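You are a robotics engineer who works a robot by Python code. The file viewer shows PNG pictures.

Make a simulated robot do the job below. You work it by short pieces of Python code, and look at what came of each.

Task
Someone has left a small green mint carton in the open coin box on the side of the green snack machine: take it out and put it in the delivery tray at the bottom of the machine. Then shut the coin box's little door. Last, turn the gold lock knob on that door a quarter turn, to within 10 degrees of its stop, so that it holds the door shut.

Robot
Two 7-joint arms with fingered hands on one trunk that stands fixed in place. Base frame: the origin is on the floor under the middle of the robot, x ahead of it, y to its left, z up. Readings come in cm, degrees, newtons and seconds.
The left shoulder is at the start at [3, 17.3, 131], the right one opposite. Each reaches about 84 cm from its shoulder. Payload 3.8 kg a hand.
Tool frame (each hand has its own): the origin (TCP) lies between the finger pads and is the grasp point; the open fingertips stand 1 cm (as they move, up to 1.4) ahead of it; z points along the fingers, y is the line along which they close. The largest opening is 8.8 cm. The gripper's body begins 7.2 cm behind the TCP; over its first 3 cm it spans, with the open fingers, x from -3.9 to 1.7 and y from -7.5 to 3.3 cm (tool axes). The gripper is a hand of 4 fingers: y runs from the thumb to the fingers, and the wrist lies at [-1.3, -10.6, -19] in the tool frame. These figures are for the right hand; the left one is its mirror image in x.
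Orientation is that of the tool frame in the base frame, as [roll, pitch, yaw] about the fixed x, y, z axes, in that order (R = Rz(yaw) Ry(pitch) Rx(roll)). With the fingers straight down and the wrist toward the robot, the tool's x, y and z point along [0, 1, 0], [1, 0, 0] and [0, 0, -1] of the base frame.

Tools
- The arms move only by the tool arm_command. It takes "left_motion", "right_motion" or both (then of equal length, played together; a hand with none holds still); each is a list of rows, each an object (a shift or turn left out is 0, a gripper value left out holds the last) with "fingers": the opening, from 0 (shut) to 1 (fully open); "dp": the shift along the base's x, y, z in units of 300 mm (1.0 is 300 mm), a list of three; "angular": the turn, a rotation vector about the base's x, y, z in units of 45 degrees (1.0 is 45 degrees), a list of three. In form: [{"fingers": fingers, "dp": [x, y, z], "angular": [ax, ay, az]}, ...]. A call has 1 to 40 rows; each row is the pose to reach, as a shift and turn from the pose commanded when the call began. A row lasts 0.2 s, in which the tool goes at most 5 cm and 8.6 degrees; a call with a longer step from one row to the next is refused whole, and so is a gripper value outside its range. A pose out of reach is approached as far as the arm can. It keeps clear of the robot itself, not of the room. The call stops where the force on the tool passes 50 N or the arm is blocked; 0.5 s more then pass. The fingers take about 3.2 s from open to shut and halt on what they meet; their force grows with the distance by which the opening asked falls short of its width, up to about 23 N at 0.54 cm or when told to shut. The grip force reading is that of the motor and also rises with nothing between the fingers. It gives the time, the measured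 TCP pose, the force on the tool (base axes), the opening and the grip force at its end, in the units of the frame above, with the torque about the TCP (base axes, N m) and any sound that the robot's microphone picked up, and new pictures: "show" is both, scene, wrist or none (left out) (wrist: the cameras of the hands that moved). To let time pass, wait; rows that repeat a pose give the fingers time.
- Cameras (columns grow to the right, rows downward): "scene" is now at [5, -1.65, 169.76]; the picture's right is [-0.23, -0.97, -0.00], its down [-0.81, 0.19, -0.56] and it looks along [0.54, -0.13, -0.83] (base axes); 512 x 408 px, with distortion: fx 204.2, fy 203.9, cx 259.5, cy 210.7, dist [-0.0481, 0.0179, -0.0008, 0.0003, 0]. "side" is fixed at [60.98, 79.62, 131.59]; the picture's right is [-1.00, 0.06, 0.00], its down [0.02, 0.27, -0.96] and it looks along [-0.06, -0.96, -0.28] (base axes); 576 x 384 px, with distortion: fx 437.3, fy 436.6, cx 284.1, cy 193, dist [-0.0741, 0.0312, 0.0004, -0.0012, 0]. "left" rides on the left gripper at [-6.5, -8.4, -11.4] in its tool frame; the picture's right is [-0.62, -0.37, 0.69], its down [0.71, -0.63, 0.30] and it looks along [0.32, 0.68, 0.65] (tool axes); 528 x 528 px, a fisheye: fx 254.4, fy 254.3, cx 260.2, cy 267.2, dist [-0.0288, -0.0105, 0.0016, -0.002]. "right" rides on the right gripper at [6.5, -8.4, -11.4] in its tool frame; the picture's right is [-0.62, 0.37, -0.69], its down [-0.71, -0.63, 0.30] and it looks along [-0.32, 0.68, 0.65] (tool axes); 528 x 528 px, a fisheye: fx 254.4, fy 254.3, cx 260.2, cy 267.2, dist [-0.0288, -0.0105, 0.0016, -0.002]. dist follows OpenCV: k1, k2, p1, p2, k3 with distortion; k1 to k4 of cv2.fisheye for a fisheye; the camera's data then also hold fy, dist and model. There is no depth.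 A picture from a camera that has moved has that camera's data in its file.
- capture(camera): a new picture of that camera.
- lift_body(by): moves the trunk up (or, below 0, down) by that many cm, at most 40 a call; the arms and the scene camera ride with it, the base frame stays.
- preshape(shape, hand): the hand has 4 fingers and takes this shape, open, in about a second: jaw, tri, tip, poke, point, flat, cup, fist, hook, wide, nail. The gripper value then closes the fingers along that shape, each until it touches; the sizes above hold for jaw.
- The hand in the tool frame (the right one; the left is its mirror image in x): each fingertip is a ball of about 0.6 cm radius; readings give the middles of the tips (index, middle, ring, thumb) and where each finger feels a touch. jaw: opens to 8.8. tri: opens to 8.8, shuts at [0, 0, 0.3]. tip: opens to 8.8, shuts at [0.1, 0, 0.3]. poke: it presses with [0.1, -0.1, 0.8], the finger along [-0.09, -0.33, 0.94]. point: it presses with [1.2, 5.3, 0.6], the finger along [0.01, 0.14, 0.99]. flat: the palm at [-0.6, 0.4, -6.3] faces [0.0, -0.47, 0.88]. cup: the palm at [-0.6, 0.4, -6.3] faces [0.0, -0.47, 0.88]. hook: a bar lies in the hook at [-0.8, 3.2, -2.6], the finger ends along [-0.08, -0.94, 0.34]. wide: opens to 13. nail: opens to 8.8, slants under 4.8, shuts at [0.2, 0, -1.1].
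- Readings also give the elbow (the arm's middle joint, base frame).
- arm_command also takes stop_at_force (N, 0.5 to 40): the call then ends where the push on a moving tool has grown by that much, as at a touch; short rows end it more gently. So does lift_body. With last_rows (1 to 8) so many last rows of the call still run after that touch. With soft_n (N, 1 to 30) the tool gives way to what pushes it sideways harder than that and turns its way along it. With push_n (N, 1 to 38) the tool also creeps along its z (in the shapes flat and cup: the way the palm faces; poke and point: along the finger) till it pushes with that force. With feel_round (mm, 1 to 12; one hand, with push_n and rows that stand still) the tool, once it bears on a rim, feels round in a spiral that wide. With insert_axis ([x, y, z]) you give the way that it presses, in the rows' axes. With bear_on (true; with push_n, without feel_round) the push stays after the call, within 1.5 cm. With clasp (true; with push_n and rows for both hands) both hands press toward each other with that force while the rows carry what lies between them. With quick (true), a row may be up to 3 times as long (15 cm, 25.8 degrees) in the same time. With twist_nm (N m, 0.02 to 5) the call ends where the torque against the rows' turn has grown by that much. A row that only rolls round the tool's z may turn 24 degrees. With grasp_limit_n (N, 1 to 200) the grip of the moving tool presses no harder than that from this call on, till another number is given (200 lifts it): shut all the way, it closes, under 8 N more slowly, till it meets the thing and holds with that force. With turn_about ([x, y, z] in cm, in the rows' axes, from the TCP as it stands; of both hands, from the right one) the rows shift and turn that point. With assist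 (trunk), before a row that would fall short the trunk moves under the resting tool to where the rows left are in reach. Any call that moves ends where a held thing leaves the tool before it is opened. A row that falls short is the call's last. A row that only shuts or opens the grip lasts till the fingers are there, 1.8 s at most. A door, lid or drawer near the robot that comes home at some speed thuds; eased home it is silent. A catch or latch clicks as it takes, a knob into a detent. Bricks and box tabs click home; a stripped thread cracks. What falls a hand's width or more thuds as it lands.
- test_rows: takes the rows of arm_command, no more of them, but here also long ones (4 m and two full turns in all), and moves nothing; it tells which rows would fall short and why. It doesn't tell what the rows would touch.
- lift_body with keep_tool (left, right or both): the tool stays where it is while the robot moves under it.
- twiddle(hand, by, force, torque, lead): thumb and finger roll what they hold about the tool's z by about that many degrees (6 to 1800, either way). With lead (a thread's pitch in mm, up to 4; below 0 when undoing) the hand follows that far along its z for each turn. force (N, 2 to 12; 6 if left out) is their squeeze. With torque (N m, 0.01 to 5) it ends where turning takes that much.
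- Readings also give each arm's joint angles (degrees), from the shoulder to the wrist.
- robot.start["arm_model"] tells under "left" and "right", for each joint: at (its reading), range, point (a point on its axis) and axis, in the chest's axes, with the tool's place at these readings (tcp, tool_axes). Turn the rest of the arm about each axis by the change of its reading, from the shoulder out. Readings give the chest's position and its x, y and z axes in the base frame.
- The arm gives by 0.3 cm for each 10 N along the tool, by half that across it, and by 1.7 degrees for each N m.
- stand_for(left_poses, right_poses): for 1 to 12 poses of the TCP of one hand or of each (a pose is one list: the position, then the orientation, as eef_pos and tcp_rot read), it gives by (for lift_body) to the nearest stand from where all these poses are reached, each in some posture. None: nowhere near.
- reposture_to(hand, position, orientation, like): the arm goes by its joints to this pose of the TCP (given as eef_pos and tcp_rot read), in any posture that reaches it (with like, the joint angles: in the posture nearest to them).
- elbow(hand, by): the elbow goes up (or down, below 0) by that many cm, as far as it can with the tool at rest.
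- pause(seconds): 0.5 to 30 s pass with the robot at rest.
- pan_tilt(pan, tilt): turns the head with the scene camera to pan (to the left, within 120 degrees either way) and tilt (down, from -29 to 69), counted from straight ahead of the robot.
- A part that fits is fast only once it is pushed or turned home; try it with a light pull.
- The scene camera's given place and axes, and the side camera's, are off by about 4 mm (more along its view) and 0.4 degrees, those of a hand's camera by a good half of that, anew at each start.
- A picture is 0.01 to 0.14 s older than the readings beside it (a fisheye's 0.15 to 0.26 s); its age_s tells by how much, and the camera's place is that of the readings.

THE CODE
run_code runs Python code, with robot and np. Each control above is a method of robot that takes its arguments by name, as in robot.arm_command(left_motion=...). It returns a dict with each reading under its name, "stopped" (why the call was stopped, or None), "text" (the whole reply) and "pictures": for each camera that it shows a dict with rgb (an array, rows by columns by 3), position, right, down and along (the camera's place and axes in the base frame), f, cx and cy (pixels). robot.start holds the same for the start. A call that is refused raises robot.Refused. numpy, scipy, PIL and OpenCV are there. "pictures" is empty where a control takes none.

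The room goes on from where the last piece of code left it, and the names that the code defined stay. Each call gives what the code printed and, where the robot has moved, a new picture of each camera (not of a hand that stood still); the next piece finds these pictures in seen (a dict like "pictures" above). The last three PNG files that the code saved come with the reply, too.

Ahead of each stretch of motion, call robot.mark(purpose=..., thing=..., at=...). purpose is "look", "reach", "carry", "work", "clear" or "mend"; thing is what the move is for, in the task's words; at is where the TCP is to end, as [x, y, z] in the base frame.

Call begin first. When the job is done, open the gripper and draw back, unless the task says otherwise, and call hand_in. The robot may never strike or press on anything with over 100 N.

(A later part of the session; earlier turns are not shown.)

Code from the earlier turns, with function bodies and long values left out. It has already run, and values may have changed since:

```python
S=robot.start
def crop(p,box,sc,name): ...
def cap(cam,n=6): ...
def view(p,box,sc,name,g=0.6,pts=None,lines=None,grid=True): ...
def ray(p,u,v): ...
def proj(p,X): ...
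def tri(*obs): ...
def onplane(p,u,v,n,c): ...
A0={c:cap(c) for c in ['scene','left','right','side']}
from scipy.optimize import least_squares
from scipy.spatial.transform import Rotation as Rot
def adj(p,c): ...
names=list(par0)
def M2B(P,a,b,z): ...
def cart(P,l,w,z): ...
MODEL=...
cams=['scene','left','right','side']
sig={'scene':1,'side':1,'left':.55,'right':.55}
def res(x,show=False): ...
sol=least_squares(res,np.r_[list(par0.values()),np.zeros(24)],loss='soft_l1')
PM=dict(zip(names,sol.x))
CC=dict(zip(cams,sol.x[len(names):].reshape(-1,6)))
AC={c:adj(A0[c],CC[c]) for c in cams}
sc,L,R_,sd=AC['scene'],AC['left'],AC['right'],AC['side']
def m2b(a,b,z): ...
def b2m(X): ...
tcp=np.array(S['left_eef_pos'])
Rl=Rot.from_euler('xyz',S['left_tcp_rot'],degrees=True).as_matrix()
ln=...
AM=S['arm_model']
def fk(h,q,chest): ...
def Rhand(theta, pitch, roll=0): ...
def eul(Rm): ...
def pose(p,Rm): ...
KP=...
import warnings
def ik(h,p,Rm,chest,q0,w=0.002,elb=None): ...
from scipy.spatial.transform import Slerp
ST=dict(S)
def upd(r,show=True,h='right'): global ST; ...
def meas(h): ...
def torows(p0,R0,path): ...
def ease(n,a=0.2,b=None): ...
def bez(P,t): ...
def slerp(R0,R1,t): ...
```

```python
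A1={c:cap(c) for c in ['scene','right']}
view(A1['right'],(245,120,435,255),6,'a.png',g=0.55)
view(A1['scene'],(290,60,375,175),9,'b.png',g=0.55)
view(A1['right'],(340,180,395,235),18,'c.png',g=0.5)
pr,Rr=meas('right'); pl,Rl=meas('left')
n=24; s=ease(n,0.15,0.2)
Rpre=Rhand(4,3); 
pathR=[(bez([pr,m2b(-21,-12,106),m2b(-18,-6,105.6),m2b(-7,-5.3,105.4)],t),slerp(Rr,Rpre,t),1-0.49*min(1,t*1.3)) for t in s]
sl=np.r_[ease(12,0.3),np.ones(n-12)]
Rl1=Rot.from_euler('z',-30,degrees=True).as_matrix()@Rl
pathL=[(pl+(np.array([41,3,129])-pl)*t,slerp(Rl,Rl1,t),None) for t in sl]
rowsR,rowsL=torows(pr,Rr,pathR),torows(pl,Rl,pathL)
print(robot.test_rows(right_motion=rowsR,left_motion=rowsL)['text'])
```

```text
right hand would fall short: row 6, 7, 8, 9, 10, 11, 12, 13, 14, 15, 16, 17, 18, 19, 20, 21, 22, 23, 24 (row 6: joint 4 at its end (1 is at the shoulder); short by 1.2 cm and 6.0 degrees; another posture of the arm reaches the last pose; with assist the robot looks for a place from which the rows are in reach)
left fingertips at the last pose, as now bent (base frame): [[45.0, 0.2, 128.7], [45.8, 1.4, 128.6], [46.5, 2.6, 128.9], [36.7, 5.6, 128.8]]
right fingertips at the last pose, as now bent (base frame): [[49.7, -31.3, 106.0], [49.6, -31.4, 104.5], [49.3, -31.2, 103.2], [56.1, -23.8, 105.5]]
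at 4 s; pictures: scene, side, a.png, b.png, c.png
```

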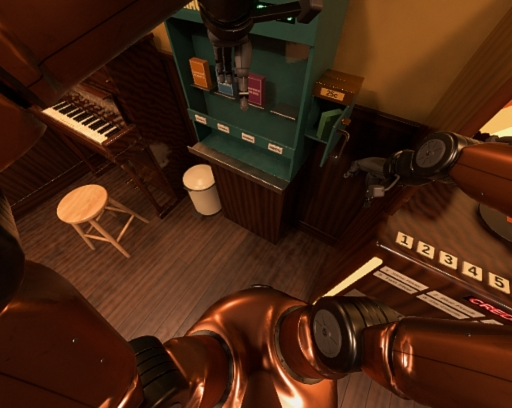

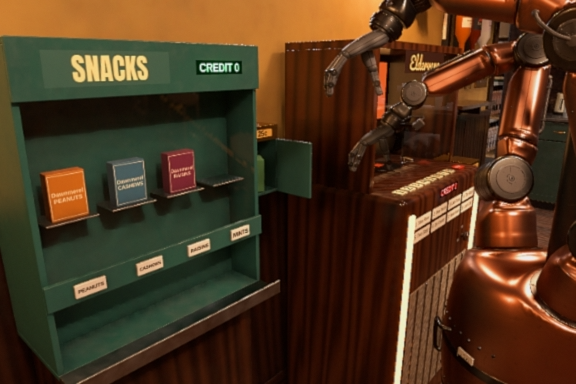

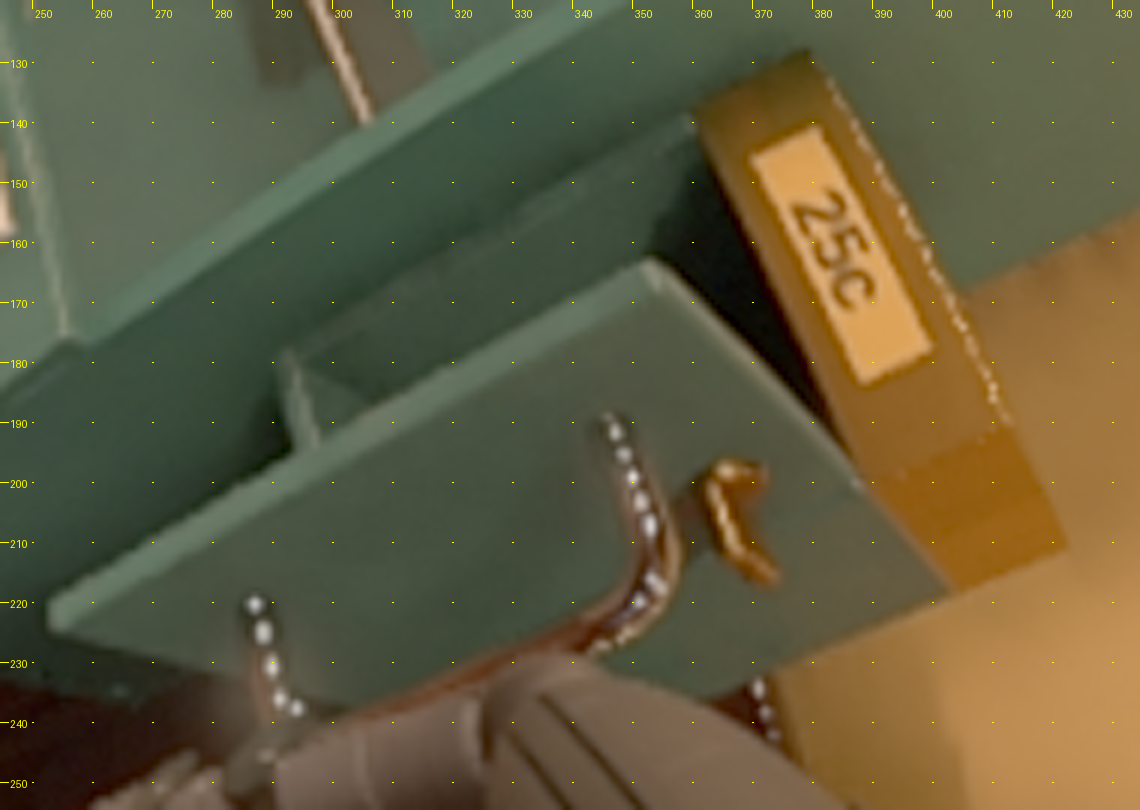

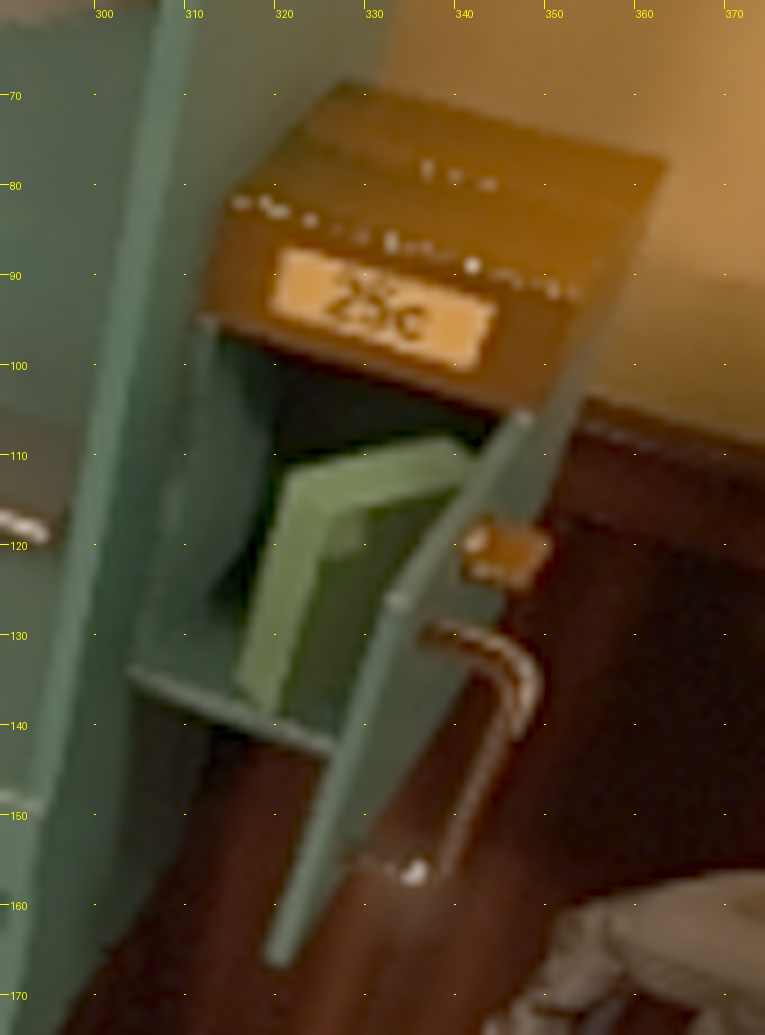

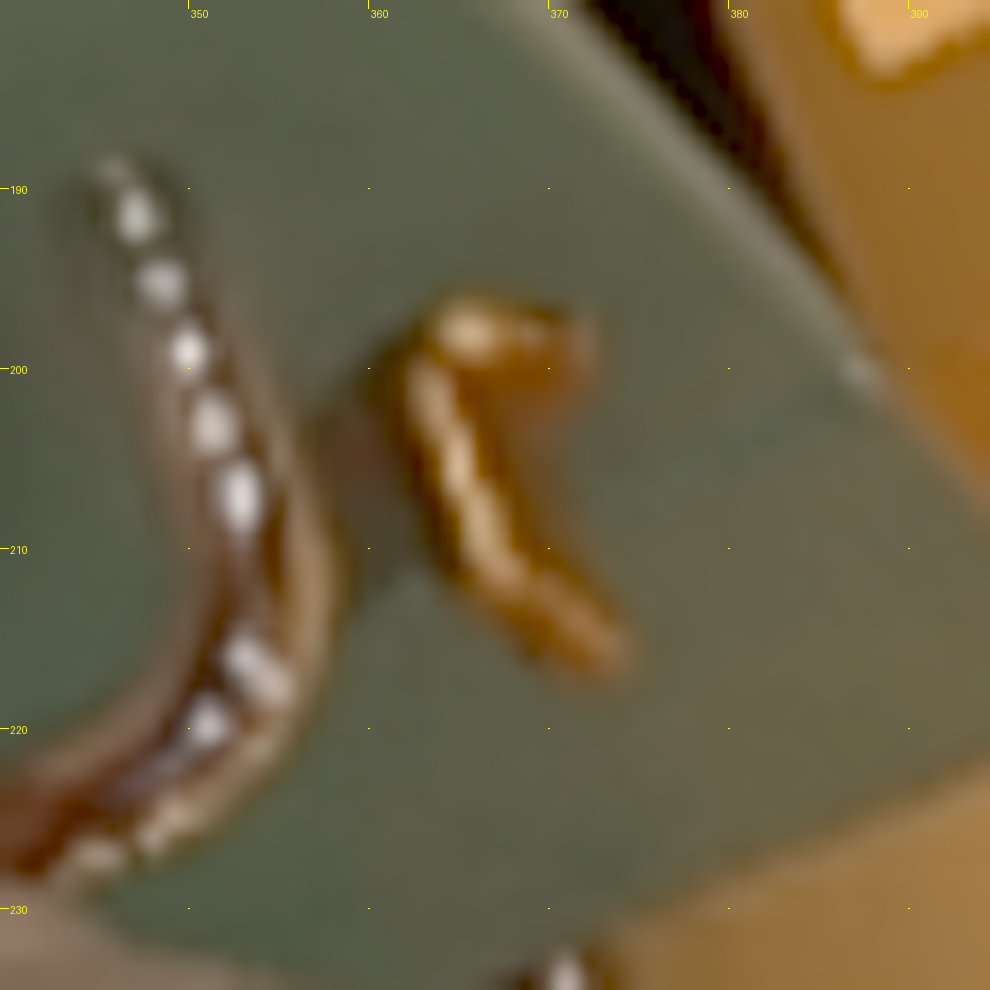

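```python
IM=dict(A0); IM['scene1']=A1['scene']; IM['right1']=A1['right']
camof=lambda n:n.rstrip('0123456789')
MODEL+= [
(lambda P:(P['ga'],P['gb0'],P['gz1']),[('scene1',314.8,81.5),('right1',379.5,127.7)]),
(lambda P:(P['ga'],P['gb1'],P['gz1']),[('scene1',354.7,92.5),('right1',413,190.5)]),
(lambda P:(P['ga1'],P['gb1'],P['gz1']),[('scene1',364,77),('right1',422.7,210.7)]),
(lambda P:(P['ga1'],P['gb0'],P['gz1']),[('scene1',327.5,68.3)]),
(lambda P:(P['ga'],P['gb0'],P['gz0']),[('scene1',311.7,93.5),('right1',360,138)]),
(lambda P:(P['ga1'],P['gb1'],P['gz0']),[('right1',404,218.5)]),
(lambda P:(P['ga'],P['gb0']-0.3,P['fz']),[('scene1',304.3,133.5),('right1',293.5,179)]),
(lambda P:(P['da'],P['db'],P['dz1']),[('scene1',333.8,126.2),('right1',353.7,165)]),
(lambda P:(P['da'],P['db'],P['dz0']),[('scene1',320.3,166.7),('right1',252.7,222.3)]),
(lambda P:cart(P,0,1,P['cz1']),[('scene1',321.3,111.7)]),
(lambda P:cart(P,0,-1,P['cz1']),[('scene1',325.7,116.7)]),
(lambda P:cart(P,0,-1,P['fz']),[('scene1',320,139)]),
(lambda P:cart(P,0,1,P['fz']),[('scene1',315.5,134.5)]),
(lambda P:cart(P,1,1,P['cz1']),[('scene1',339.3,107.8)]),
(lambda P:(P['ga'],P['qb0'],P['qz1']),[('scene1',320.7,87),('right1',381,140)]),
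(lambda P:(P['ga'],P['qb1'],P['qz1']),[('scene1',344.7,93.3),('right1',400.3,178)]),
(lambda P:(P['ga'],P['qb1'],P['qz0']),[('scene1',342.3,100.7),('right1',388.5,184)]),
(lambda P:(P['ga'],P['qb0'],P['qz0']),[('scene1',319.3,94),('right1',369.5,145.5),('left',387.3,103.3),('right',256.7,210.7)]),
(lambda P:(P['ma'],0,P['rz1']),[('right1',255,176)]),
(lambda P:(P['la'],0,P['lz']),[('right1',177,217),('scene1',283,190)]),
(lambda P:(0,0,P['tz']),[('right1',202,222),('scene1',291,182)]),
]
def res(x,show=False):
    P=dict(zip(names,x)); C=x[len(names):].reshape(-1,6); r=[]
    pc={n:adj(IM[n],C[cams.index(camof(n))]) for n in IM}
    for f,obs in MODEL:
        Xw=M2B(P,*f(P)); e=[proj(pc[c],Xw)-[u,v] for c,u,v in obs]
        if show and np.abs(e).max()>1.2: print(np.round(f(P),1),[o[0] for o in obs],np.round(e,1).tolist())
        r+=list(np.ravel(e)/0.6)
    for i,c in enumerate(cams): r+=list(C[i]/(0.35*sig[c]))
    return np.array(r)
def refit():
    global sol,PM,CC
    sol=least_squares(res,np.r_[[PM[k] for k in names],np.ravel([CC[c] for c in cams])],loss='soft_l1')
    PM=dict(zip(names,sol.x)); CC=dict(zip(cams,sol.x[len(names):].reshape(-1,6)))
    res(sol.x,True); print({k:round(float(v),2) for k,v in PM.items()}); print({k:v.round(2) for k,v in CC.items()})
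refit()
chest=np.array(ST['chest position']); q0=np.array(ST['right_joint angles'])
Rpre=Rhand(4,3); ppre=m2b(-7,-5.3,105.4)
q1,e=ik('right',ppre,Rpre,chest,np.array([-11,49,0,93,85,-105,48.])); print(q1.round(0),e)
for t in np.linspace(0,1,11):
    p,Rm,pts=fk('right',q0+(q1-q0)*t,chest); print(round(t,1),b2m(p).round(1),'z',Rm[:,2].round(2),'y',Rm[:,1].round(2),'wr',pts[5].round(0),'el',pts[3].round(0))
```

```text
[-1.1  4.8 90.3] ['left', 'right', 'side', 'scene'] [[0.3, -1.2], [0.7, 1.4], [-0.9, 0.4], [0.0, -0.5]]
[-1.1  0.  89.6] ['side', 'right'] [[0.5, -0.4], [-1.8, 0.4]]
[-7.2  0.  77.7] ['right1', 'scene1'] [[0.3, -4.3], [-0.9, -0.3]]
[ 0.   0.  75.7] ['right1', 'scene1'] [[-0.6, 0.5], [-1.8, -0.0]]
{'psi': -44.75, 'ox': 61.52, 'oy': -28.86, 'ga': 4.64, 'gb0': -0.62, 'gb1': -12.43, 'gz1': 116.48, 'gz0': 112.6, 'ga1': 15.44, 'fz': 98.29, 'da': -7.47, 'db': -12.06, 'dz1': 112.49, 'dz0': 97.61, 'ca': 5.5, 'cb': -5.74, 'cpsi': -35.39, 'cw': 2.92, 'cl': 7.16, 'cz1': 107.21, 'W': 54.28, 'H': 136.17, 'D': 23.3, 'la': -7.24, 'lz': 77.74, 'tz': 75.68, 'ma': -1.09, 'mb0': 11.01, 'mb1': 4.8, 'mz1': 93.51, 'mz0': 90.26, 'qb0': -2.84, 'qb1': -10.04, 'qz1': 115.56, 'qz0': 113.41, 'rz1': 94.62, 'rz0': 89.58}
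{'scene': array([ 0.03, -0.12, -0.07, -0.45,  0.13,  0.09]), 'left': array([ 0.07, -0.01,  0.09, -0.46,  0.18, -0.16]), 'right': array([-0.  ,  0.01, -0.5 ,  0.07, -0.04,  0.06]), 'side': array([-0.38,  0.18,  0.1 , -0.12, -0.05, -0.23])}
[ -12.   46.   -0.  105.   81. -105.   54.] 0.00026561764406945744
0.0 [-18.6 -24.3 106.2] z [-0.  0. -1.] y [ 1. -0. -0.] wr [ 21. -34. 125.] el [ -7. -27. 136.]
0.1 [-14.7 -18.1 108. ] z [ 0.19  0.13 -0.97] y [ 0.97 -0.17  0.17] wr [ 24. -33. 124.] el [ -3. -28. 136.]
0.2 [-10.9 -12.7 109.8] z [ 0.38  0.24 -0.89] y [ 0.88 -0.37  0.28] wr [ 28. -32. 123.] el [  1. -29. 136.]
0.3 [ -7.3  -8.4 111.4] z [ 0.56  0.29 -0.78] y [ 0.75 -0.58  0.32] wr [ 31. -30. 122.] el [  5. -29. 136.]
0.4 [ -4.2  -5.4 112.4] z [ 0.71  0.28 -0.64] y [ 0.57 -0.76  0.31] wr [ 35. -28. 120.] el [  9. -29. 136.]
0.5 [ -1.7  -3.4 112.5] z [ 0.84  0.2  -0.51] y [ 0.37 -0.9   0.25] wr [ 38. -25. 119.] el [ 13. -28. 135.]
0.6 [ -0.2  -2.6 111.8] z [ 0.92  0.07 -0.39] y [ 0.15 -0.98  0.16] wr [ 40. -22. 116.] el [ 16. -27. 134.]
0.7 [  0.2  -2.6 110.5] z [ 0.95 -0.1  -0.29] y [-0.08 -0.99  0.08] wr [ 42. -19. 114.] el [ 20. -25. 133.]
0.8 [ -0.8  -3.3 108.7] z [ 0.93 -0.29 -0.21] y [-0.3  -0.95  0.02] wr [ 44. -15. 111.] el [ 23. -24. 131.]
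0.9 [ -3.2  -4.3 106.9] z [ 0.86 -0.49 -0.13] y [-0.49 -0.87 -0.01] wr [ 45. -11. 108.] el [ 26. -21. 129.]
1.0 [ -7.   -5.3 105.4] z [ 0.76 -0.65 -0.05] y [-0.65 -0.76  0.  ] wr [ 45.  -7. 105.] el [ 28. -19. 127.]
at 4 s; pictures: none, as the robot has not moved
```

```python
def seg(a,b,r0,r1,n=5): return [(np.array(a,float)*(1-t)+np.array(b,float)*t,r0*(1-t)+r1*t) for t in np.linspace(0,1,n)]
def two(m,tip,l1,l2,sg):
    m=np.array(m,float);tip=np.array(tip,float); d=np.linalg.norm(tip-m); u=(tip-m)/d
    a=(l1*l1-l2*l2+d*d)/(2*d); h=np.sqrt(max(l1*l1-a*a,0)); nn=np.array([0,u[2],-u[1]]); return m+u*a+sg*h*nn/np.linalg.norm(nn)
def handmodel(w):
    y=w/2+0.6; H={}
    for nm,mx,tx,tz,l1,l2 in (('index',0.95,0.5,0.3,4.03,3.8),('middle',-0.95,-0.9,0.3,4.58,3.63),('ring',-2.85,-2.3,0,4.0,3.6)):
        m=[mx,2.4,-7]; tip=[tx,y,tz]; pip=two(m,tip,l1,l2,1)
        H[nm]=seg(m,pip,1.0,0.95)+seg(pip,tip,0.95,0.6)
    H['thumb']=seg([0.6,-1.9,-6.6],[0.3,-2.2-0.2*y,-4],1.3,1.1)+seg([0.3,-2.2-0.2*y,-4],[0,-y,0.25],1.0,0.6,7)
    H['palm']=sum([seg([x,2.2,-7.1],[x*0.6-0.5,-4.6,-10.1],1.1,1.4,9) for x in (0.6,-1,-2.8)],[])
    c0=np.array([-1.3,-4.6,-11.3]); ax=np.array([0,-0.602,-0.798]); e1=np.array([1.,0,0]); e2=np.cross(ax,e1)
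    H['cuff']=[(c0+ax*s+2.9*(np.cos(t)*e1+np.sin(t)*e2),0.5) for s in (0.5,2.2,4,6) for t in np.linspace(0,2*np.pi,16,endpoint=False)]
    H['wrist']=[(np.array([-1.3,-10.6,-19]),5.5)]
    H['cam']=[(np.array([6.9,-9.2,-12.2]),1.8)]+seg([6.9,-9.2,-12.2],[6,-12.5,-14.5],0.7,0.7)+seg([6,-12.5,-14.5],[1,-9,-13],0.7,0.7)
    return H
def boxd(P,lo,hi):
    c=(np.array(lo)+hi)/2; h=(np.array(hi)-lo)/2; q=np.abs(P-c)-h
    return np.linalg.norm(np.maximum(q,0),axis=-1)+np.minimum(q.max(-1),0)
def rot2(P,o,deg):
    s=np.radians(deg); d=P-np.array([o[0],o[1],0]); return np.stack([d[...,0]*np.cos(s)+d[...,1]*np.sin(s),-d[...,0]*np.sin(s)+d[...,1]*np.cos(s),d[...,2]],-1)
HINGE=np.array([4.3,-12.3])
def obst(P,door=90,carton=True):
    D=rot2(P,HINGE,door-90-1)
    o={'machine':np.minimum(boxd(P,[0,0,89.6],[23,54,136.2]),np.minimum(boxd(P,[0,0,0],[23,1.5,136.2]),boxd(P,[10,0,0],[23,54,136.2]))),
       'rail':boxd(P,[-1.1,0,89.5],[1,54,94.8]),'tray':boxd(P,[-7.4,0,0],[10,54,75.7]),'lip':boxd(P,[-7.5,0,74],[-7,54,78]),
       'boxL':boxd(P,[4.6,-1.15,97.6],[15.4,0,116.5]),'boxR':boxd(P,[4.6,-12.45,97.6],[15.4,-11.9,116.5]),
       'boxT':boxd(P,[4.6,-12.45,112.1],[15.4,0,116.5]),'boxF':boxd(P,[4.6,-12.45,97.6],[15.4,0,98.3]),
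       'door':boxd(D,[-11.9,-0.3,97.6],[0,0.3,112.5]),'handle':boxd(D,[-8.9,-4.5,100.2],[-7.9,0,109.9]),'knob':boxd(D,[-5.2,-2.7,109],[-2.4,0,111.5]),
       'juke':np.minimum(boxd(P,[-9,-100,0],[23,-35.3,140]),boxd(P,[-25,-100,0],[23,-35.3,99]))}
    if carton: o['carton']=boxd(rot2(P,(PM['ca'],PM['cb']),PM['cpsi']),[0,-PM['cw']/2,98.3],[PM['cl'],PM['cw']/2,107.2])
    return o
def clear(p,Rm,w,k=3,**kw):
    out=[]
    for nm,sp in handmodel(w).items():
        C=np.array([s[0] for s in sp]); r=np.array([s[1] for s in sp]); P=b2m(p+C@Rm.T)
        for on,d in obst(P,**kw).items(): out.append((round(float((d-r).min()),2),nm,on))
    return sorted(out)[:k]
def check(path,every=1,**kw):
    q=np.array(ST['right_joint angles']); w=ST['right_grip_width']
    for i,(p,Rm,f) in enumerate(path):
        if f is not None: w=8.8*f
        q,e=ik('right',p,Rm,np.array(ST['chest position']),q)
        if i%every==0 or i==len(path)-1: print(i+1,b2m(p).round(1),q.round(0),round(e,1),clear(p,Rm,w,2,**kw))
pr,Rr=meas('right')
n=25; s=ease(n,0.12,0.18)
Rz=lambda d:Rot.from_euler('z',d,degrees=True).as_matrix()
for dl in (0,-12,-24):
    pathR=[(bez([pr,m2b(-14,-13,106),m2b(-14,-3,105.6),ppre],1-(1-t)**1.5),Rz(dl*np.sin(np.pi*t))@slerp(Rr,Rpre,t),1-0.49*min(1,t*1.6)) for t in s]
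    sl=np.r_[ease(12,0.3),np.ones(n-12)]
    pathL=[(pl+(np.array([41,3,129])-pl)*t,slerp(Rl,Rl1,t),None) for t in sl]
    rowsR,rowsL=torows(pr,Rr,pathR),torows(pl,Rl,pathL)
    print(dl,robot.test_rows(right_motion=rowsR,left_motion=rowsL)['text'].split('\n')[0]); check(pathR,3)
for th in (-5,-8,-10,-12,-15):
    for w in (4.2,4.6):
        Rg=Rhand(th,3); T=m2b(7.6,-4.0,105.4); p=T-Rg@[0,-(w/2+.6),0.25]
        print(th,w,b2m(p).round(2),clear(p,Rg,w,7))
```

```text
0 every row is in reach
1 [-18.3 -23.9 105.9] [ 10. -23. -13. 134. -11.  26. -22.] 0.0 [(9.38, 'middle', 'handle'), (9.49, 'ring', 'handle')]
4 [-16.5 -18.7 105.9] [ 21. -18.   1. 139.  -9.   7.  -7.] 0.0 [(5.74, 'index', 'door'), (5.77, 'middle', 'door')]
7 [-14.8 -13.1 105.9] [ 46. -13.  33. 144.  17. -19.  -8.] 0.0 [(2.54, 'middle', 'door'), (2.62, 'ring', 'door')]
10 [-13.4  -9.  105.7] [ 43.   2.  43. 146.  37. -53. -10.] 0.0 [(1.67, 'ring', 'door'), (1.76, 'middle', 'door')]
13 [-11.9  -6.4 105.6] [ 33.  21.  43. 142.  43. -85.  -0.] 0.0 [(1.84, 'middle', 'door'), (1.93, 'ring', 'door')]
16 [-10.2  -5.2 105.5] [  25.   36.   41.  133.   45. -106.   12.] 0.0 [(1.82, 'middle', 'door'), (2.01, 'ring', 'door')]
19 [ -8.5  -5.  105.4] [  15.   43.   32.  122.   54. -115.   30.] 0.0 [(1.53, 'middle', 'door'), (1.86, 'ring', 'door')]
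22 [ -7.2  -5.2 105.4] [   4.   46.   20.  109.   68. -115.   46.] 0.0 [(1.54, 'middle', 'door'), (1.99, 'ring', 'door')]
25 [ -7.   -5.3 105.4] [   1.   48.   18.  105.   72. -115.   51.] 0.0 [(1.74, 'middle', 'door'), (2.16, 'index', 'door')]
-12 every row is in reach
1 [-18.3 -23.9 105.9] [ 10. -23. -13. 134. -11.  26. -22.] 0.0 [(9.38, 'middle', 'handle'), (9.5, 'ring', 'handle')]
4 [-16.5 -18.7 105.9] [ 33. -19.  12. 140. -10.   6.  -0.] 0.0 [(5.72, 'index', 'door'), (5.97, 'middle', 'door')]
7 [-14.8 -13.1 105.9] [ 76. -23.  62. 144.  18. -19.   6.] 0.0 [(2.69, 'middle', 'door'), (2.85, 'index', 'door')]
10 [-13.4  -9.  105.7] [ 99. -35.  94. 143.  41. -36.  21.] 0.0 [(2.12, 'ring', 'door'), (2.17, 'middle', 'door')]
13 [-11.9  -6.4 105.6] [108. -51. 107. 136.  64. -42.  32.] 0.0 [(2.52, 'ring', 'door'), (2.53, 'middle', 'door')]
16 [-10.2  -5.2 105.5] [114. -60. 113. 126.  85. -48.  37.] 0.0 [(2.57, 'middle', 'door'), (2.7, 'ring', 'door')]
19 [ -8.5  -5.  105.4] [120. -65. 117. 116. 100. -54.  41.] 0.0 [(2.07, 'middle', 'door'), (2.31, 'ring', 'door')]
22 [ -7.2  -5.2 105.4] [125. -67. 119. 108. 110. -59.  46.] 0.0 [(1.68, 'middle', 'door'), (2.12, 'ring', 'door')]
25 [ -7.   -5.3 105.4] [126. -68. 119. 105. 114. -61.  48.] 0.0 [(1.74, 'middle', 'door'), (2.16, 'index', 'door')]
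-24 every row is in reach
1 [-18.3 -23.9 105.9] [ 11. -23. -12. 134. -12.  26. -21.] 0.0 [(9.38, 'middle', 'handle'), (9.51, 'ring', 'handle')]
4 [-16.5 -18.7 105.9] [ 45. -21.  23. 140. -10.   4.   6.] 0.0 [(5.75, 'index', 'door'), (6.2, 'middle', 'door')]
7 [-14.8 -13.1 105.9] [ 87. -36.  72. 144.  18. -15.  21.] 0.0 [(2.74, 'index', 'door'), (3.01, 'middle', 'door')]
10 [-13.4  -9.  105.7] [ 98. -64.  87. 138.  47. -14.  38.] 0.0 [(2.4, 'middle', 'door'), (2.65, 'index', 'door')]
13 [-11.9  -6.4 105.6] [104. -72.  98. 128. 102. -25.  11.] 0.0 [(2.99, 'ring', 'door'), (3.05, 'middle', 'door')]
16 [-10.2  -5.2 105.5] [110. -76. 103. 118. 117. -38.  15.] 0.0 [(3.17, 'middle', 'door'), (3.17, 'ring', 'door')]
19 [ -8.5  -5.  105.4] [116. -81. 104. 111. 126. -44.  24.] 0.0 [(2.51, 'middle', 'door'), (2.71, 'ring', 'door')]
22 [ -7.2  -5.2 105.4] [119. -83. 104. 106. 132. -46.  33.] 0.0 [(1.8, 'middle', 'door'), (2.25, 'ring', 'door')]
25 [ -7.   -5.3 105.4] [120. -83. 104. 105. 134. -47.  36.] 0.0 [(1.74, 'middle', 'door'), (2.16, 'index', 'door')]
-5 4.2 [  7.12  -6.67 105.41] [(-0.08, 'index', 'carton'), (-0.04, 'middle', 'carton'), (-0.03, 'thumb', 'carton'), (0.15, 'ring', 'carton'), (0.22, 'middle', 'door'), (0.39, 'middle', 'boxR'), (0.68, 'ring', 'door')]
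-5 4.6 [  7.1   -6.87 105.41] [(-0.09, 'thumb', 'carton'), (-0.08, 'middle', 'door'), (0.22, 'middle', 'boxR'), (0.27, 'index', 'carton'), (0.31, 'middle', 'carton'), (0.39, 'ring', 'door'), (0.44, 'index', 'door')]
-8 4.2 [  6.98  -6.64 105.41] [(0.04, 'thumb', 'carton'), (0.06, 'index', 'carton'), (0.1, 'middle', 'carton'), (0.27, 'ring', 'carton'), (0.42, 'middle', 'door'), (0.77, 'middle', 'boxR'), (0.91, 'ring', 'door')]
-8 4.6 [  6.95  -6.84 105.41] [(-0.02, 'thumb', 'carton'), (0.13, 'middle', 'door'), (0.42, 'index', 'carton'), (0.45, 'middle', 'carton'), (0.48, 'middle', 'boxR'), (0.63, 'ring', 'carton'), (0.63, 'ring', 'door')]
-10 4.2 [  6.89  -6.62 105.41] [(0.08, 'thumb', 'carton'), (0.15, 'index', 'carton'), (0.18, 'middle', 'carton'), (0.34, 'ring', 'carton'), (0.57, 'middle', 'door'), (0.88, 'palm', 'machine'), (0.93, 'middle', 'boxR')]
-10 4.6 [  6.85  -6.81 105.41] [(0.03, 'thumb', 'carton'), (0.28, 'middle', 'door'), (0.51, 'index', 'carton'), (0.54, 'middle', 'carton'), (0.67, 'middle', 'boxR'), (0.7, 'ring', 'carton'), (0.79, 'ring', 'door')]
-12 4.2 [  6.79  -6.59 105.41] [(0.13, 'thumb', 'carton'), (0.23, 'index', 'carton'), (0.26, 'middle', 'carton'), (0.41, 'ring', 'carton'), (0.72, 'middle', 'door'), (0.72, 'palm', 'machine'), (0.99, 'cuff', 'machine')]
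-12 4.6 [  6.75  -6.78 105.41] [(0.08, 'thumb', 'carton'), (0.43, 'middle', 'door'), (0.6, 'index', 'carton'), (0.63, 'middle', 'carton'), (0.77, 'palm', 'machine'), (0.78, 'ring', 'carton'), (0.89, 'middle', 'boxR')]
-15 4.2 [  6.66  -6.54 105.41] [(0.2, 'thumb', 'carton'), (0.34, 'index', 'carton'), (0.37, 'middle', 'carton'), (0.44, 'palm', 'machine'), (0.5, 'ring', 'carton'), (0.58, 'cam', 'machine'), (0.64, 'cuff', 'machine')]
-15 4.6 [  6.61  -6.74 105.41] [(0.15, 'thumb', 'carton'), (0.54, 'palm', 'machine'), (0.63, 'cam', 'machine'), (0.68, 'middle', 'door'), (0.69, 'cuff', 'machine'), (0.72, 'index', 'carton'), (0.74, 'middle', 'carton')]
at 4 s; pictures: scene, side
```

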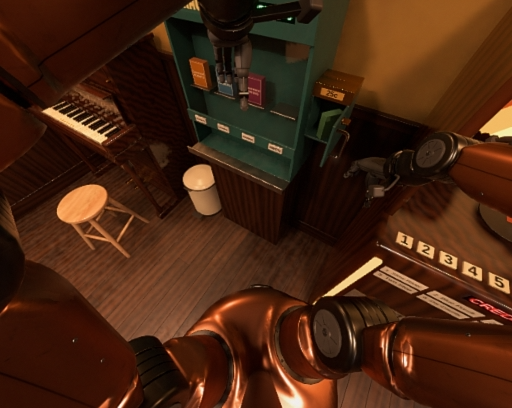

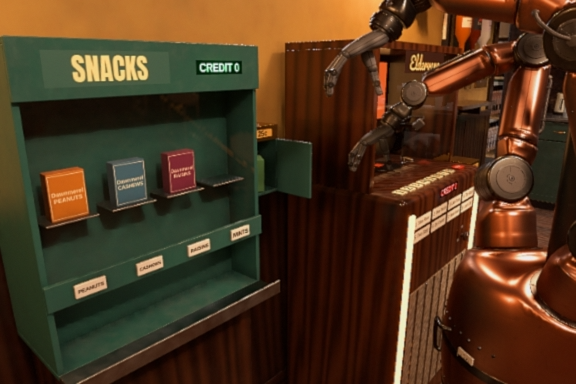

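```python
Rpre=Rhand(3,3); ppre=m2b(-5,-5.0,105.4)
q1,e=ik('right',ppre,Rpre,chest,np.array([-11,49,0,93,85,-105,48.]))
ts=np.linspace(0,1,15)[1:-1]
ref=lambda t:bez([pr,m2b(-15,-13,107),m2b(-14,-2,107),ppre],1-(1-t)**1.5)
def qpath(x,t): return q0+(q1-q0)*t+x[:7]*np.sin(np.pi*t)+x[7:]*np.sin(2*np.pi*t)
def f(x):
    r=[x*0.25]
    for t in ts:
        q=qpath(x,t); p,Rm,pts=fk('right',q,chest); r+=[p-ref(t),[max(0,q[3]-141)]]
    return np.concatenate(r)
xs=least_squares(f,np.zeros(14)).x
n=25; s=ease(n,0.12,0.18)
e0=pr-fk('right',q0,chest)[0]
pathR=[]
for t in s:
    p,Rm,_=fk('right',qpath(xs,t),chest); pathR.append((p+e0*(1-t),Rot.from_matrix(Rm).as_matrix(),1-0.48*min(1,t*1.6)))
sl=np.r_[ease(12,0.3),np.ones(n-12)]
pathL=[(pl+(np.array([41,3,129])-pl)*t,slerp(Rl,Rl1,t),None) for t in sl]
check(pathR,2)
def steps(p0,R0,path):
    o=[]
    for p,Rm,_ in path: o.append((np.linalg.norm(p-p0),np.degrees(Rot.from_matrix(Rm@R0.T).magnitude()))); p0,R0=p,Rm
    return np.max(o,0).round(2)
print(steps(pr,Rr,pathR))
ext=[(m2b(1,-5.8,105.4),Rhand(-7,3),None),(m2b(6.8,-6.7,105.4),Rhand(-12,3),None),(m2b(0,-5.5,106),Rhand(-5,3),None),(m2b(-12,-3,106),Rhand(12,3),None),(m2b(-14,8,95),Rhand(25,3),None),(m2b(-12,12,87),Rhand(25,3),None),(m2b(-3,12,86),Rhand(25,3),None),(m2b(-3,12,82.5),Rhand(25,3),None)]
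print(robot.test_rows(right_motion=torows(pr,Rr,pathR+ext),left_motion=torows(pl,Rl,pathL+[pathL[-1]]*len(ext)))['text'])
```

```text
1 [-18.4 -23.9 105.9] [ 10. -23. -13. 134. -11.  27. -22.] 0.0 [(9.41, 'middle', 'handle'), (9.53, 'ring', 'handle')]
3 [-17.5 -20.9 106. ] [  8. -20. -13. 135.  -6.  20. -17.] 0.0 [(7.43, 'middle', 'door'), (7.56, 'middle', 'handle')]
5 [-16.2 -16.7 106.2] [  6. -16. -13. 135.   2.   9. -10.] 0.0 [(4.29, 'middle', 'door'), (4.6, 'index', 'door')]
7 [-14.8 -12.8 106.5] [  4. -11. -12. 137.  10.  -2.  -2.] 0.0 [(1.7, 'middle', 'door'), (2.22, 'ring', 'door')]
9 [-13.6  -9.5 106.6] [  3.  -6.  -8. 138.  21. -15.   4.] 0.0 [(0.33, 'middle', 'door'), (0.8, 'ring', 'door')]
11 [-12.3  -6.9 106.4] [  1.  -0.  -5. 138.  32. -29.  10.] 0.0 [(0.28, 'ring', 'door'), (0.56, 'middle', 'door')]
13 [-11.   -5.3 106.1] [ -3.   6.  -3. 137.  42. -43.  17.] 0.0 [(0.5, 'ring', 'door'), (0.96, 'middle', 'door')]
15 [ -9.6  -4.6 105.9] [ -6.  14.  -1. 134.  52. -57.  23.] 0.0 [(0.76, 'ring', 'door'), (1.11, 'middle', 'door')]
17 [ -7.9  -4.4 105.8] [ -9.  22.  -0. 128.  61. -70.  30.] 0.0 [(0.78, 'ring', 'door'), (1.03, 'middle', 'door')]
19 [ -6.4  -4.5 105.8] [-11.  30.  -1. 120.  69. -82.  38.] 0.0 [(0.88, 'ring', 'door'), (0.96, 'middle', 'door')]
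21 [ -5.2  -4.7 105.8] [-12.  39.  -2. 110.  75. -93.  45.] 0.0 [(0.98, 'middle', 'door'), (1.18, 'ring', 'door')]
23 [ -4.9  -4.9 105.5] [ -13.   45.   -3.  103.   79. -100.   50.] 0.0 [(1.1, 'middle', 'door'), (1.52, 'ring', 'door')]
25 [ -5.   -5.  105.4] [ -13.   47.   -3.  100.   81. -102.   51.] 0.0 [(1.18, 'middle', 'door'), (1.67, 'ring', 'door')]
[2.25 7.72]
every row is in reach
left fingertips at the last pose, as now bent (base frame): [[45.0, 0.2, 128.7], [45.8, 1.4, 128.6], [46.5, 2.6, 128.9], [36.7, 5.6, 128.8]]
right fingertips at the last pose, as now bent (base frame): [[66.3, -22.9, 83.1], [66.3, -23.0, 81.6], [65.9, -22.8, 80.3], [69.5, -13.5, 82.6]]
at 4 s; pictures: scene, side
```

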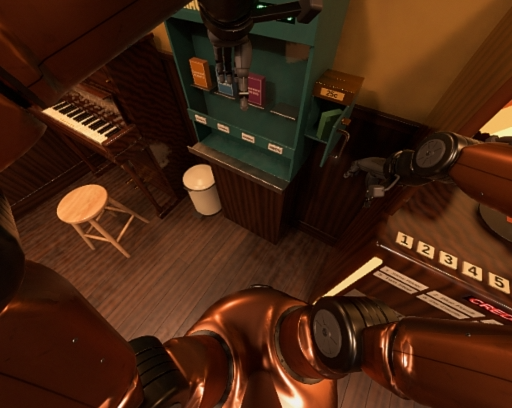

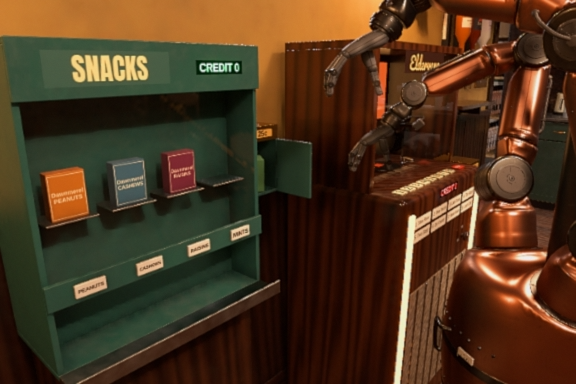

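```python
Rpre=Rhand(2,3); ppre=m2b(-6.5,-3.8,105.4)
q1,e=ik('right',ppre,Rpre,chest,np.array([-11,49,0,93,85,-105,48.]))
ref=lambda t:bez([pr,m2b(-19,-11,106),m2b(-15,0,106),ppre],1-(1-t)**1.5)
def f(x):
    r=[x*0.12]
    for t in ts:
        q=qpath(x,t); p,Rm,pts=fk('right',q,chest); r+=[p-ref(t),[max(0,q[3]-141)]]
    return np.concatenate(r)
xs=least_squares(f,np.zeros(14)).x
pathR=[]
for t in s:
    p,Rm,_=fk('right',qpath(xs,t),chest); pathR.append((p+e0*(1-t),Rot.from_matrix(Rm).as_matrix(),1-0.48*min(1,t*2.5)))
check(pathR,2); print(steps(pr,Rr,pathR))
print(robot.test_rows(right_motion=torows(pr,Rr,pathR+ext),left_motion=torows(pl,Rl,pathL+[pathL[-1]]*len(ext)))['text'])
```

```text
1 [-18.5 -23.8 105.9] [ 10. -23. -13. 134. -11.  27. -22.] 0.0 [(9.45, 'middle', 'handle'), (9.58, 'ring', 'handle')]
3 [-18.3 -20.3 105.7] [  8. -20. -13. 136.  -5.  20. -17.] 0.0 [(7.52, 'middle', 'door'), (8.1, 'index', 'door')]
5 [-17.9 -15.5 105.7] [  5. -16. -13. 138.   4.   9.  -9.] 0.0 [(4.99, 'middle', 'door'), (5.66, 'ring', 'door')]
7 [-17.1 -11.4 105.8] [  2. -11. -11. 139.  13.  -4.  -1.] 0.0 [(3.6, 'middle', 'door'), (3.84, 'ring', 'door')]
9 [-16.   -8.  105.9] [  1.  -6.  -7. 140.  24. -17.   5.] 0.0 [(3.13, 'ring', 'door'), (3.17, 'middle', 'door')]
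11 [-14.6  -5.5 105.8] [ -2.   1.  -4. 140.  36. -32.  11.] 0.0 [(2.99, 'ring', 'door'), (3.26, 'middle', 'door')]
13 [-13.   -4.  105.6] [ -6.   8.  -1. 138.  47. -47.  17.] 0.0 [(3.02, 'ring', 'door'), (3.24, 'middle', 'door')]
15 [-11.4  -3.3 105.5] [ -9.  16.   0. 134.  56. -61.  23.] 0.0 [(3.01, 'ring', 'door'), (3.04, 'middle', 'door')]
17 [ -9.7  -3.  105.5] [-12.  24.   1. 128.  65. -74.  30.] 0.0 [(2.77, 'middle', 'door'), (2.97, 'ring', 'door')]
19 [ -8.1  -3.1 105.6] [-14.  33.  -0. 119.  72. -85.  37.] 0.0 [(2.55, 'middle', 'door'), (2.94, 'ring', 'door')]
21 [ -6.9  -3.5 105.6] [-15.  41.  -2. 109.  79. -95.  44.] 0.0 [(2.52, 'middle', 'door'), (3.06, 'ring', 'door')]
23 [ -6.5  -3.7 105.5] [ -15.   47.   -3.  101.   82. -102.   49.] 0.0 [(2.71, 'middle', 'door'), (3.27, 'index', 'door')]
25 [ -6.5  -3.8 105.4] [ -15.   49.   -3.   99.   84. -104.   51.] 0.0 [(2.84, 'middle', 'door'), (3.41, 'index', 'door')]
[2.46 7.75]
every row is in reach
left fingertips at the last pose, as now bent (base frame): [[45.0, 0.2, 128.7], [45.8, 1.4, 128.6], [46.5, 2.6, 128.9], [36.7, 5.6, 128.8]]
right fingertips at the last pose, as now bent (base frame): [[66.3, -22.9, 83.1], [66.3, -23.0, 81.6], [65.9, -22.8, 80.3], [69.5, -13.5, 82.6]]
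at 4 s; pictures: scene, side
```

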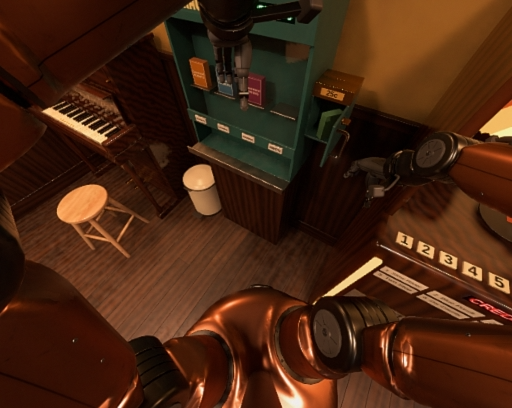

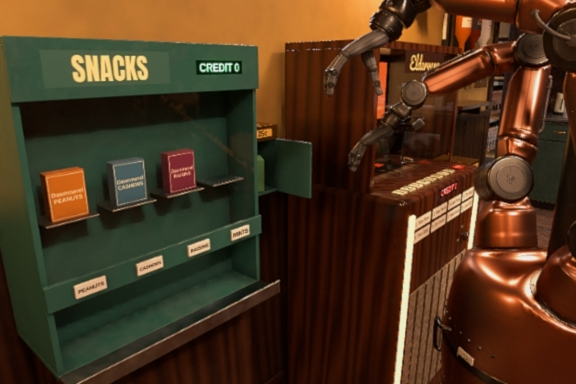

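```python
CMD={'right':(pr,Rr),'left':(pl,Rl)}
def go(path,left=None,**kw):
    a={'right_motion':torows(*CMD['right'],path)}
    if left is not None: a['left_motion']=torows(*CMD['left'],left)
    r=robot.arm_command(**a,**kw); upd(r,False)
    print('\n'.join(l for l in r['text'].split('\n') if not l.startswith(('left_','chest axes','head','trunk')) or left is not None))
    print('stopped:',r['stopped'],'| machine frame TCP',b2m(ST['right_eef_pos']).round(2))
    if r['stopped']: CMD['right']=meas('right')
    else: CMD['right']=(np.array(path[-1][0]),path[-1][1])
    if left is not None: CMD['left']=(np.array(left[-1][0]),left[-1][1])
    p,Rm=meas('right'); print('off aim',(p-path[-1][0]).round(2),np.degrees(Rot.from_matrix(path[-1][1].T@Rm).as_rotvec()).round(1))
    return r
robot.mark(purpose='reach',thing='small green mint carton',at=m2b(6.8,-6.7,105.4).round(1).tolist())
r=go(pathR,pathL)
```

```text
time: 9.6
left_eef_pos: [40.9, 3.0, 128.91]
left_tcp_rot: [180.0, -0.1, 60.1]
left_wrist_force: [1.0, 0.3, 0.0]
left_torque: [0.01, -0.02, -0.01]
left_grip_width: 8.76
left_grasp_force: 0.1
left_shape: jaw
left_fingertips: [[-0.42, 4.87, 0.28], [0.91, 4.96, 0.32], [2.33, 5.0, 0.04], [0.01, -4.99, 0.12]]
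left_joint angles: [-35.7, 6.2, 1.1, 80.9, -19.5, 67.7, 4.6]
left_elbow: [8.71, 24.03, 136.88]
right_eef_pos: [54.19, -26.64, 105.47]
right_tcp_rot: [-177.7, -87.2, -45.0]
right_wrist_force: [-0.8, 0.0, 0.0]
right_torque: [0.02, 0.0, -0.01]
right_grip_width: 4.55
right_grasp_force: 0.0
right_shape: jaw
right_fingertips: [[0.54, 2.99, 0.37], [-0.94, 2.84, 0.35], [-2.32, 3.0, 0.07], [-0.12, -3.01, 0.27]]
right_joint angles: [-16.6, 48.7, -4.9, 98.8, 84.8, -102.9, 50.9]
right_elbow: [28.51, -16.88, 126.04]
left joints allow a turn about the tool's z of: [80.0, -100.0]
right joints allow a turn about the tool's z of: [130.0, -360.0]
trunk travel left (down, up): [-6.7, 52.3]
chest position: [0.01, 0.06, 106.1]
chest axes: [[1.0, 0.0, -0.0003], [0.0, 1.0, -0.0002], [0.0003, 0.0002, 1.0]]
head pan, tilt: [-13.2, 56.1]
stopped: None | machine frame TCP [ -6.77  -3.58 105.47]
off aim [-0.03  0.34  0.07] [0.1 0.2 0.1]
at 10 s; pictures: scene, right, left, side
```

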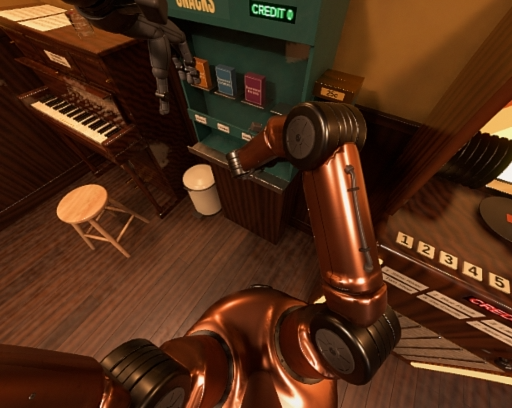

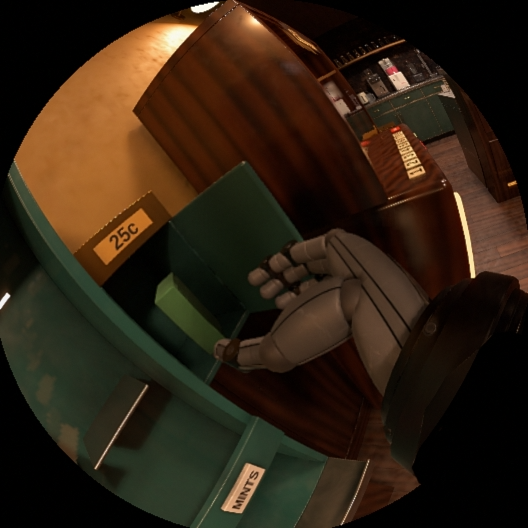

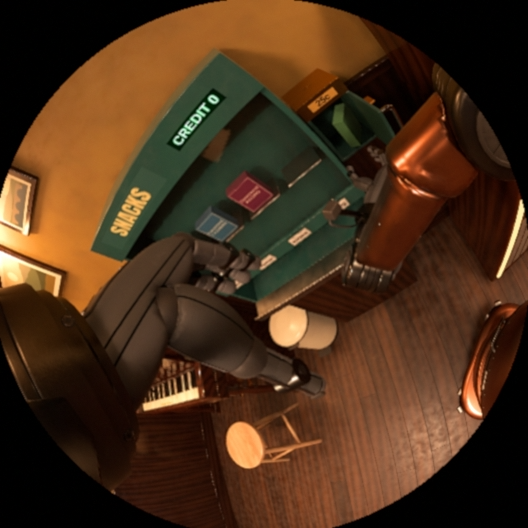

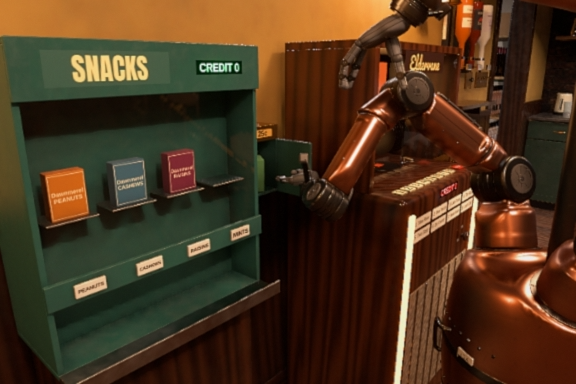

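```python
def boxlines(f):
    o=[]
    for i in (0,1):
        for j in (0,1): o+=[(f(0,i,j),f(1,i,j)),(f(i,0,j),f(i,1,j)),(f(i,j,0),f(i,j,1))]
    return o
def cartlines(): return boxlines(lambda i,j,k:m2b(*cart(PM,i,2*j-1,[PM['fz'],PM['cz1']][k])))
def tips():
    p,Rm=meas('right'); return [p+Rm@np.array(t) for t in ST['right_fingertips']]
A2={c:cap(c) for c in ['left','right','side']}
ln=cartlines()+[(m2b(0,0,95),m2b(0,0,120)),(m2b(PM['da'],PM['db'],97.6),m2b(PM['da'],PM['db'],112.5))]
view(A2['right'],(60,150,320,440),4,'a.png',g=0.5)
view(adj(A2['right'],CC['right']),(60,150,320,440),4,'b.png',g=0.5,lines=ln,pts=tips())
view(adj(A2['left'],CC['left']),(275,60,415,230),7,'c.png',g=0.5,pts=tips()+[a for l in cartlines() for a in l])
```

```text
at 10 s; pictures: a.png, b.png, c.png
```

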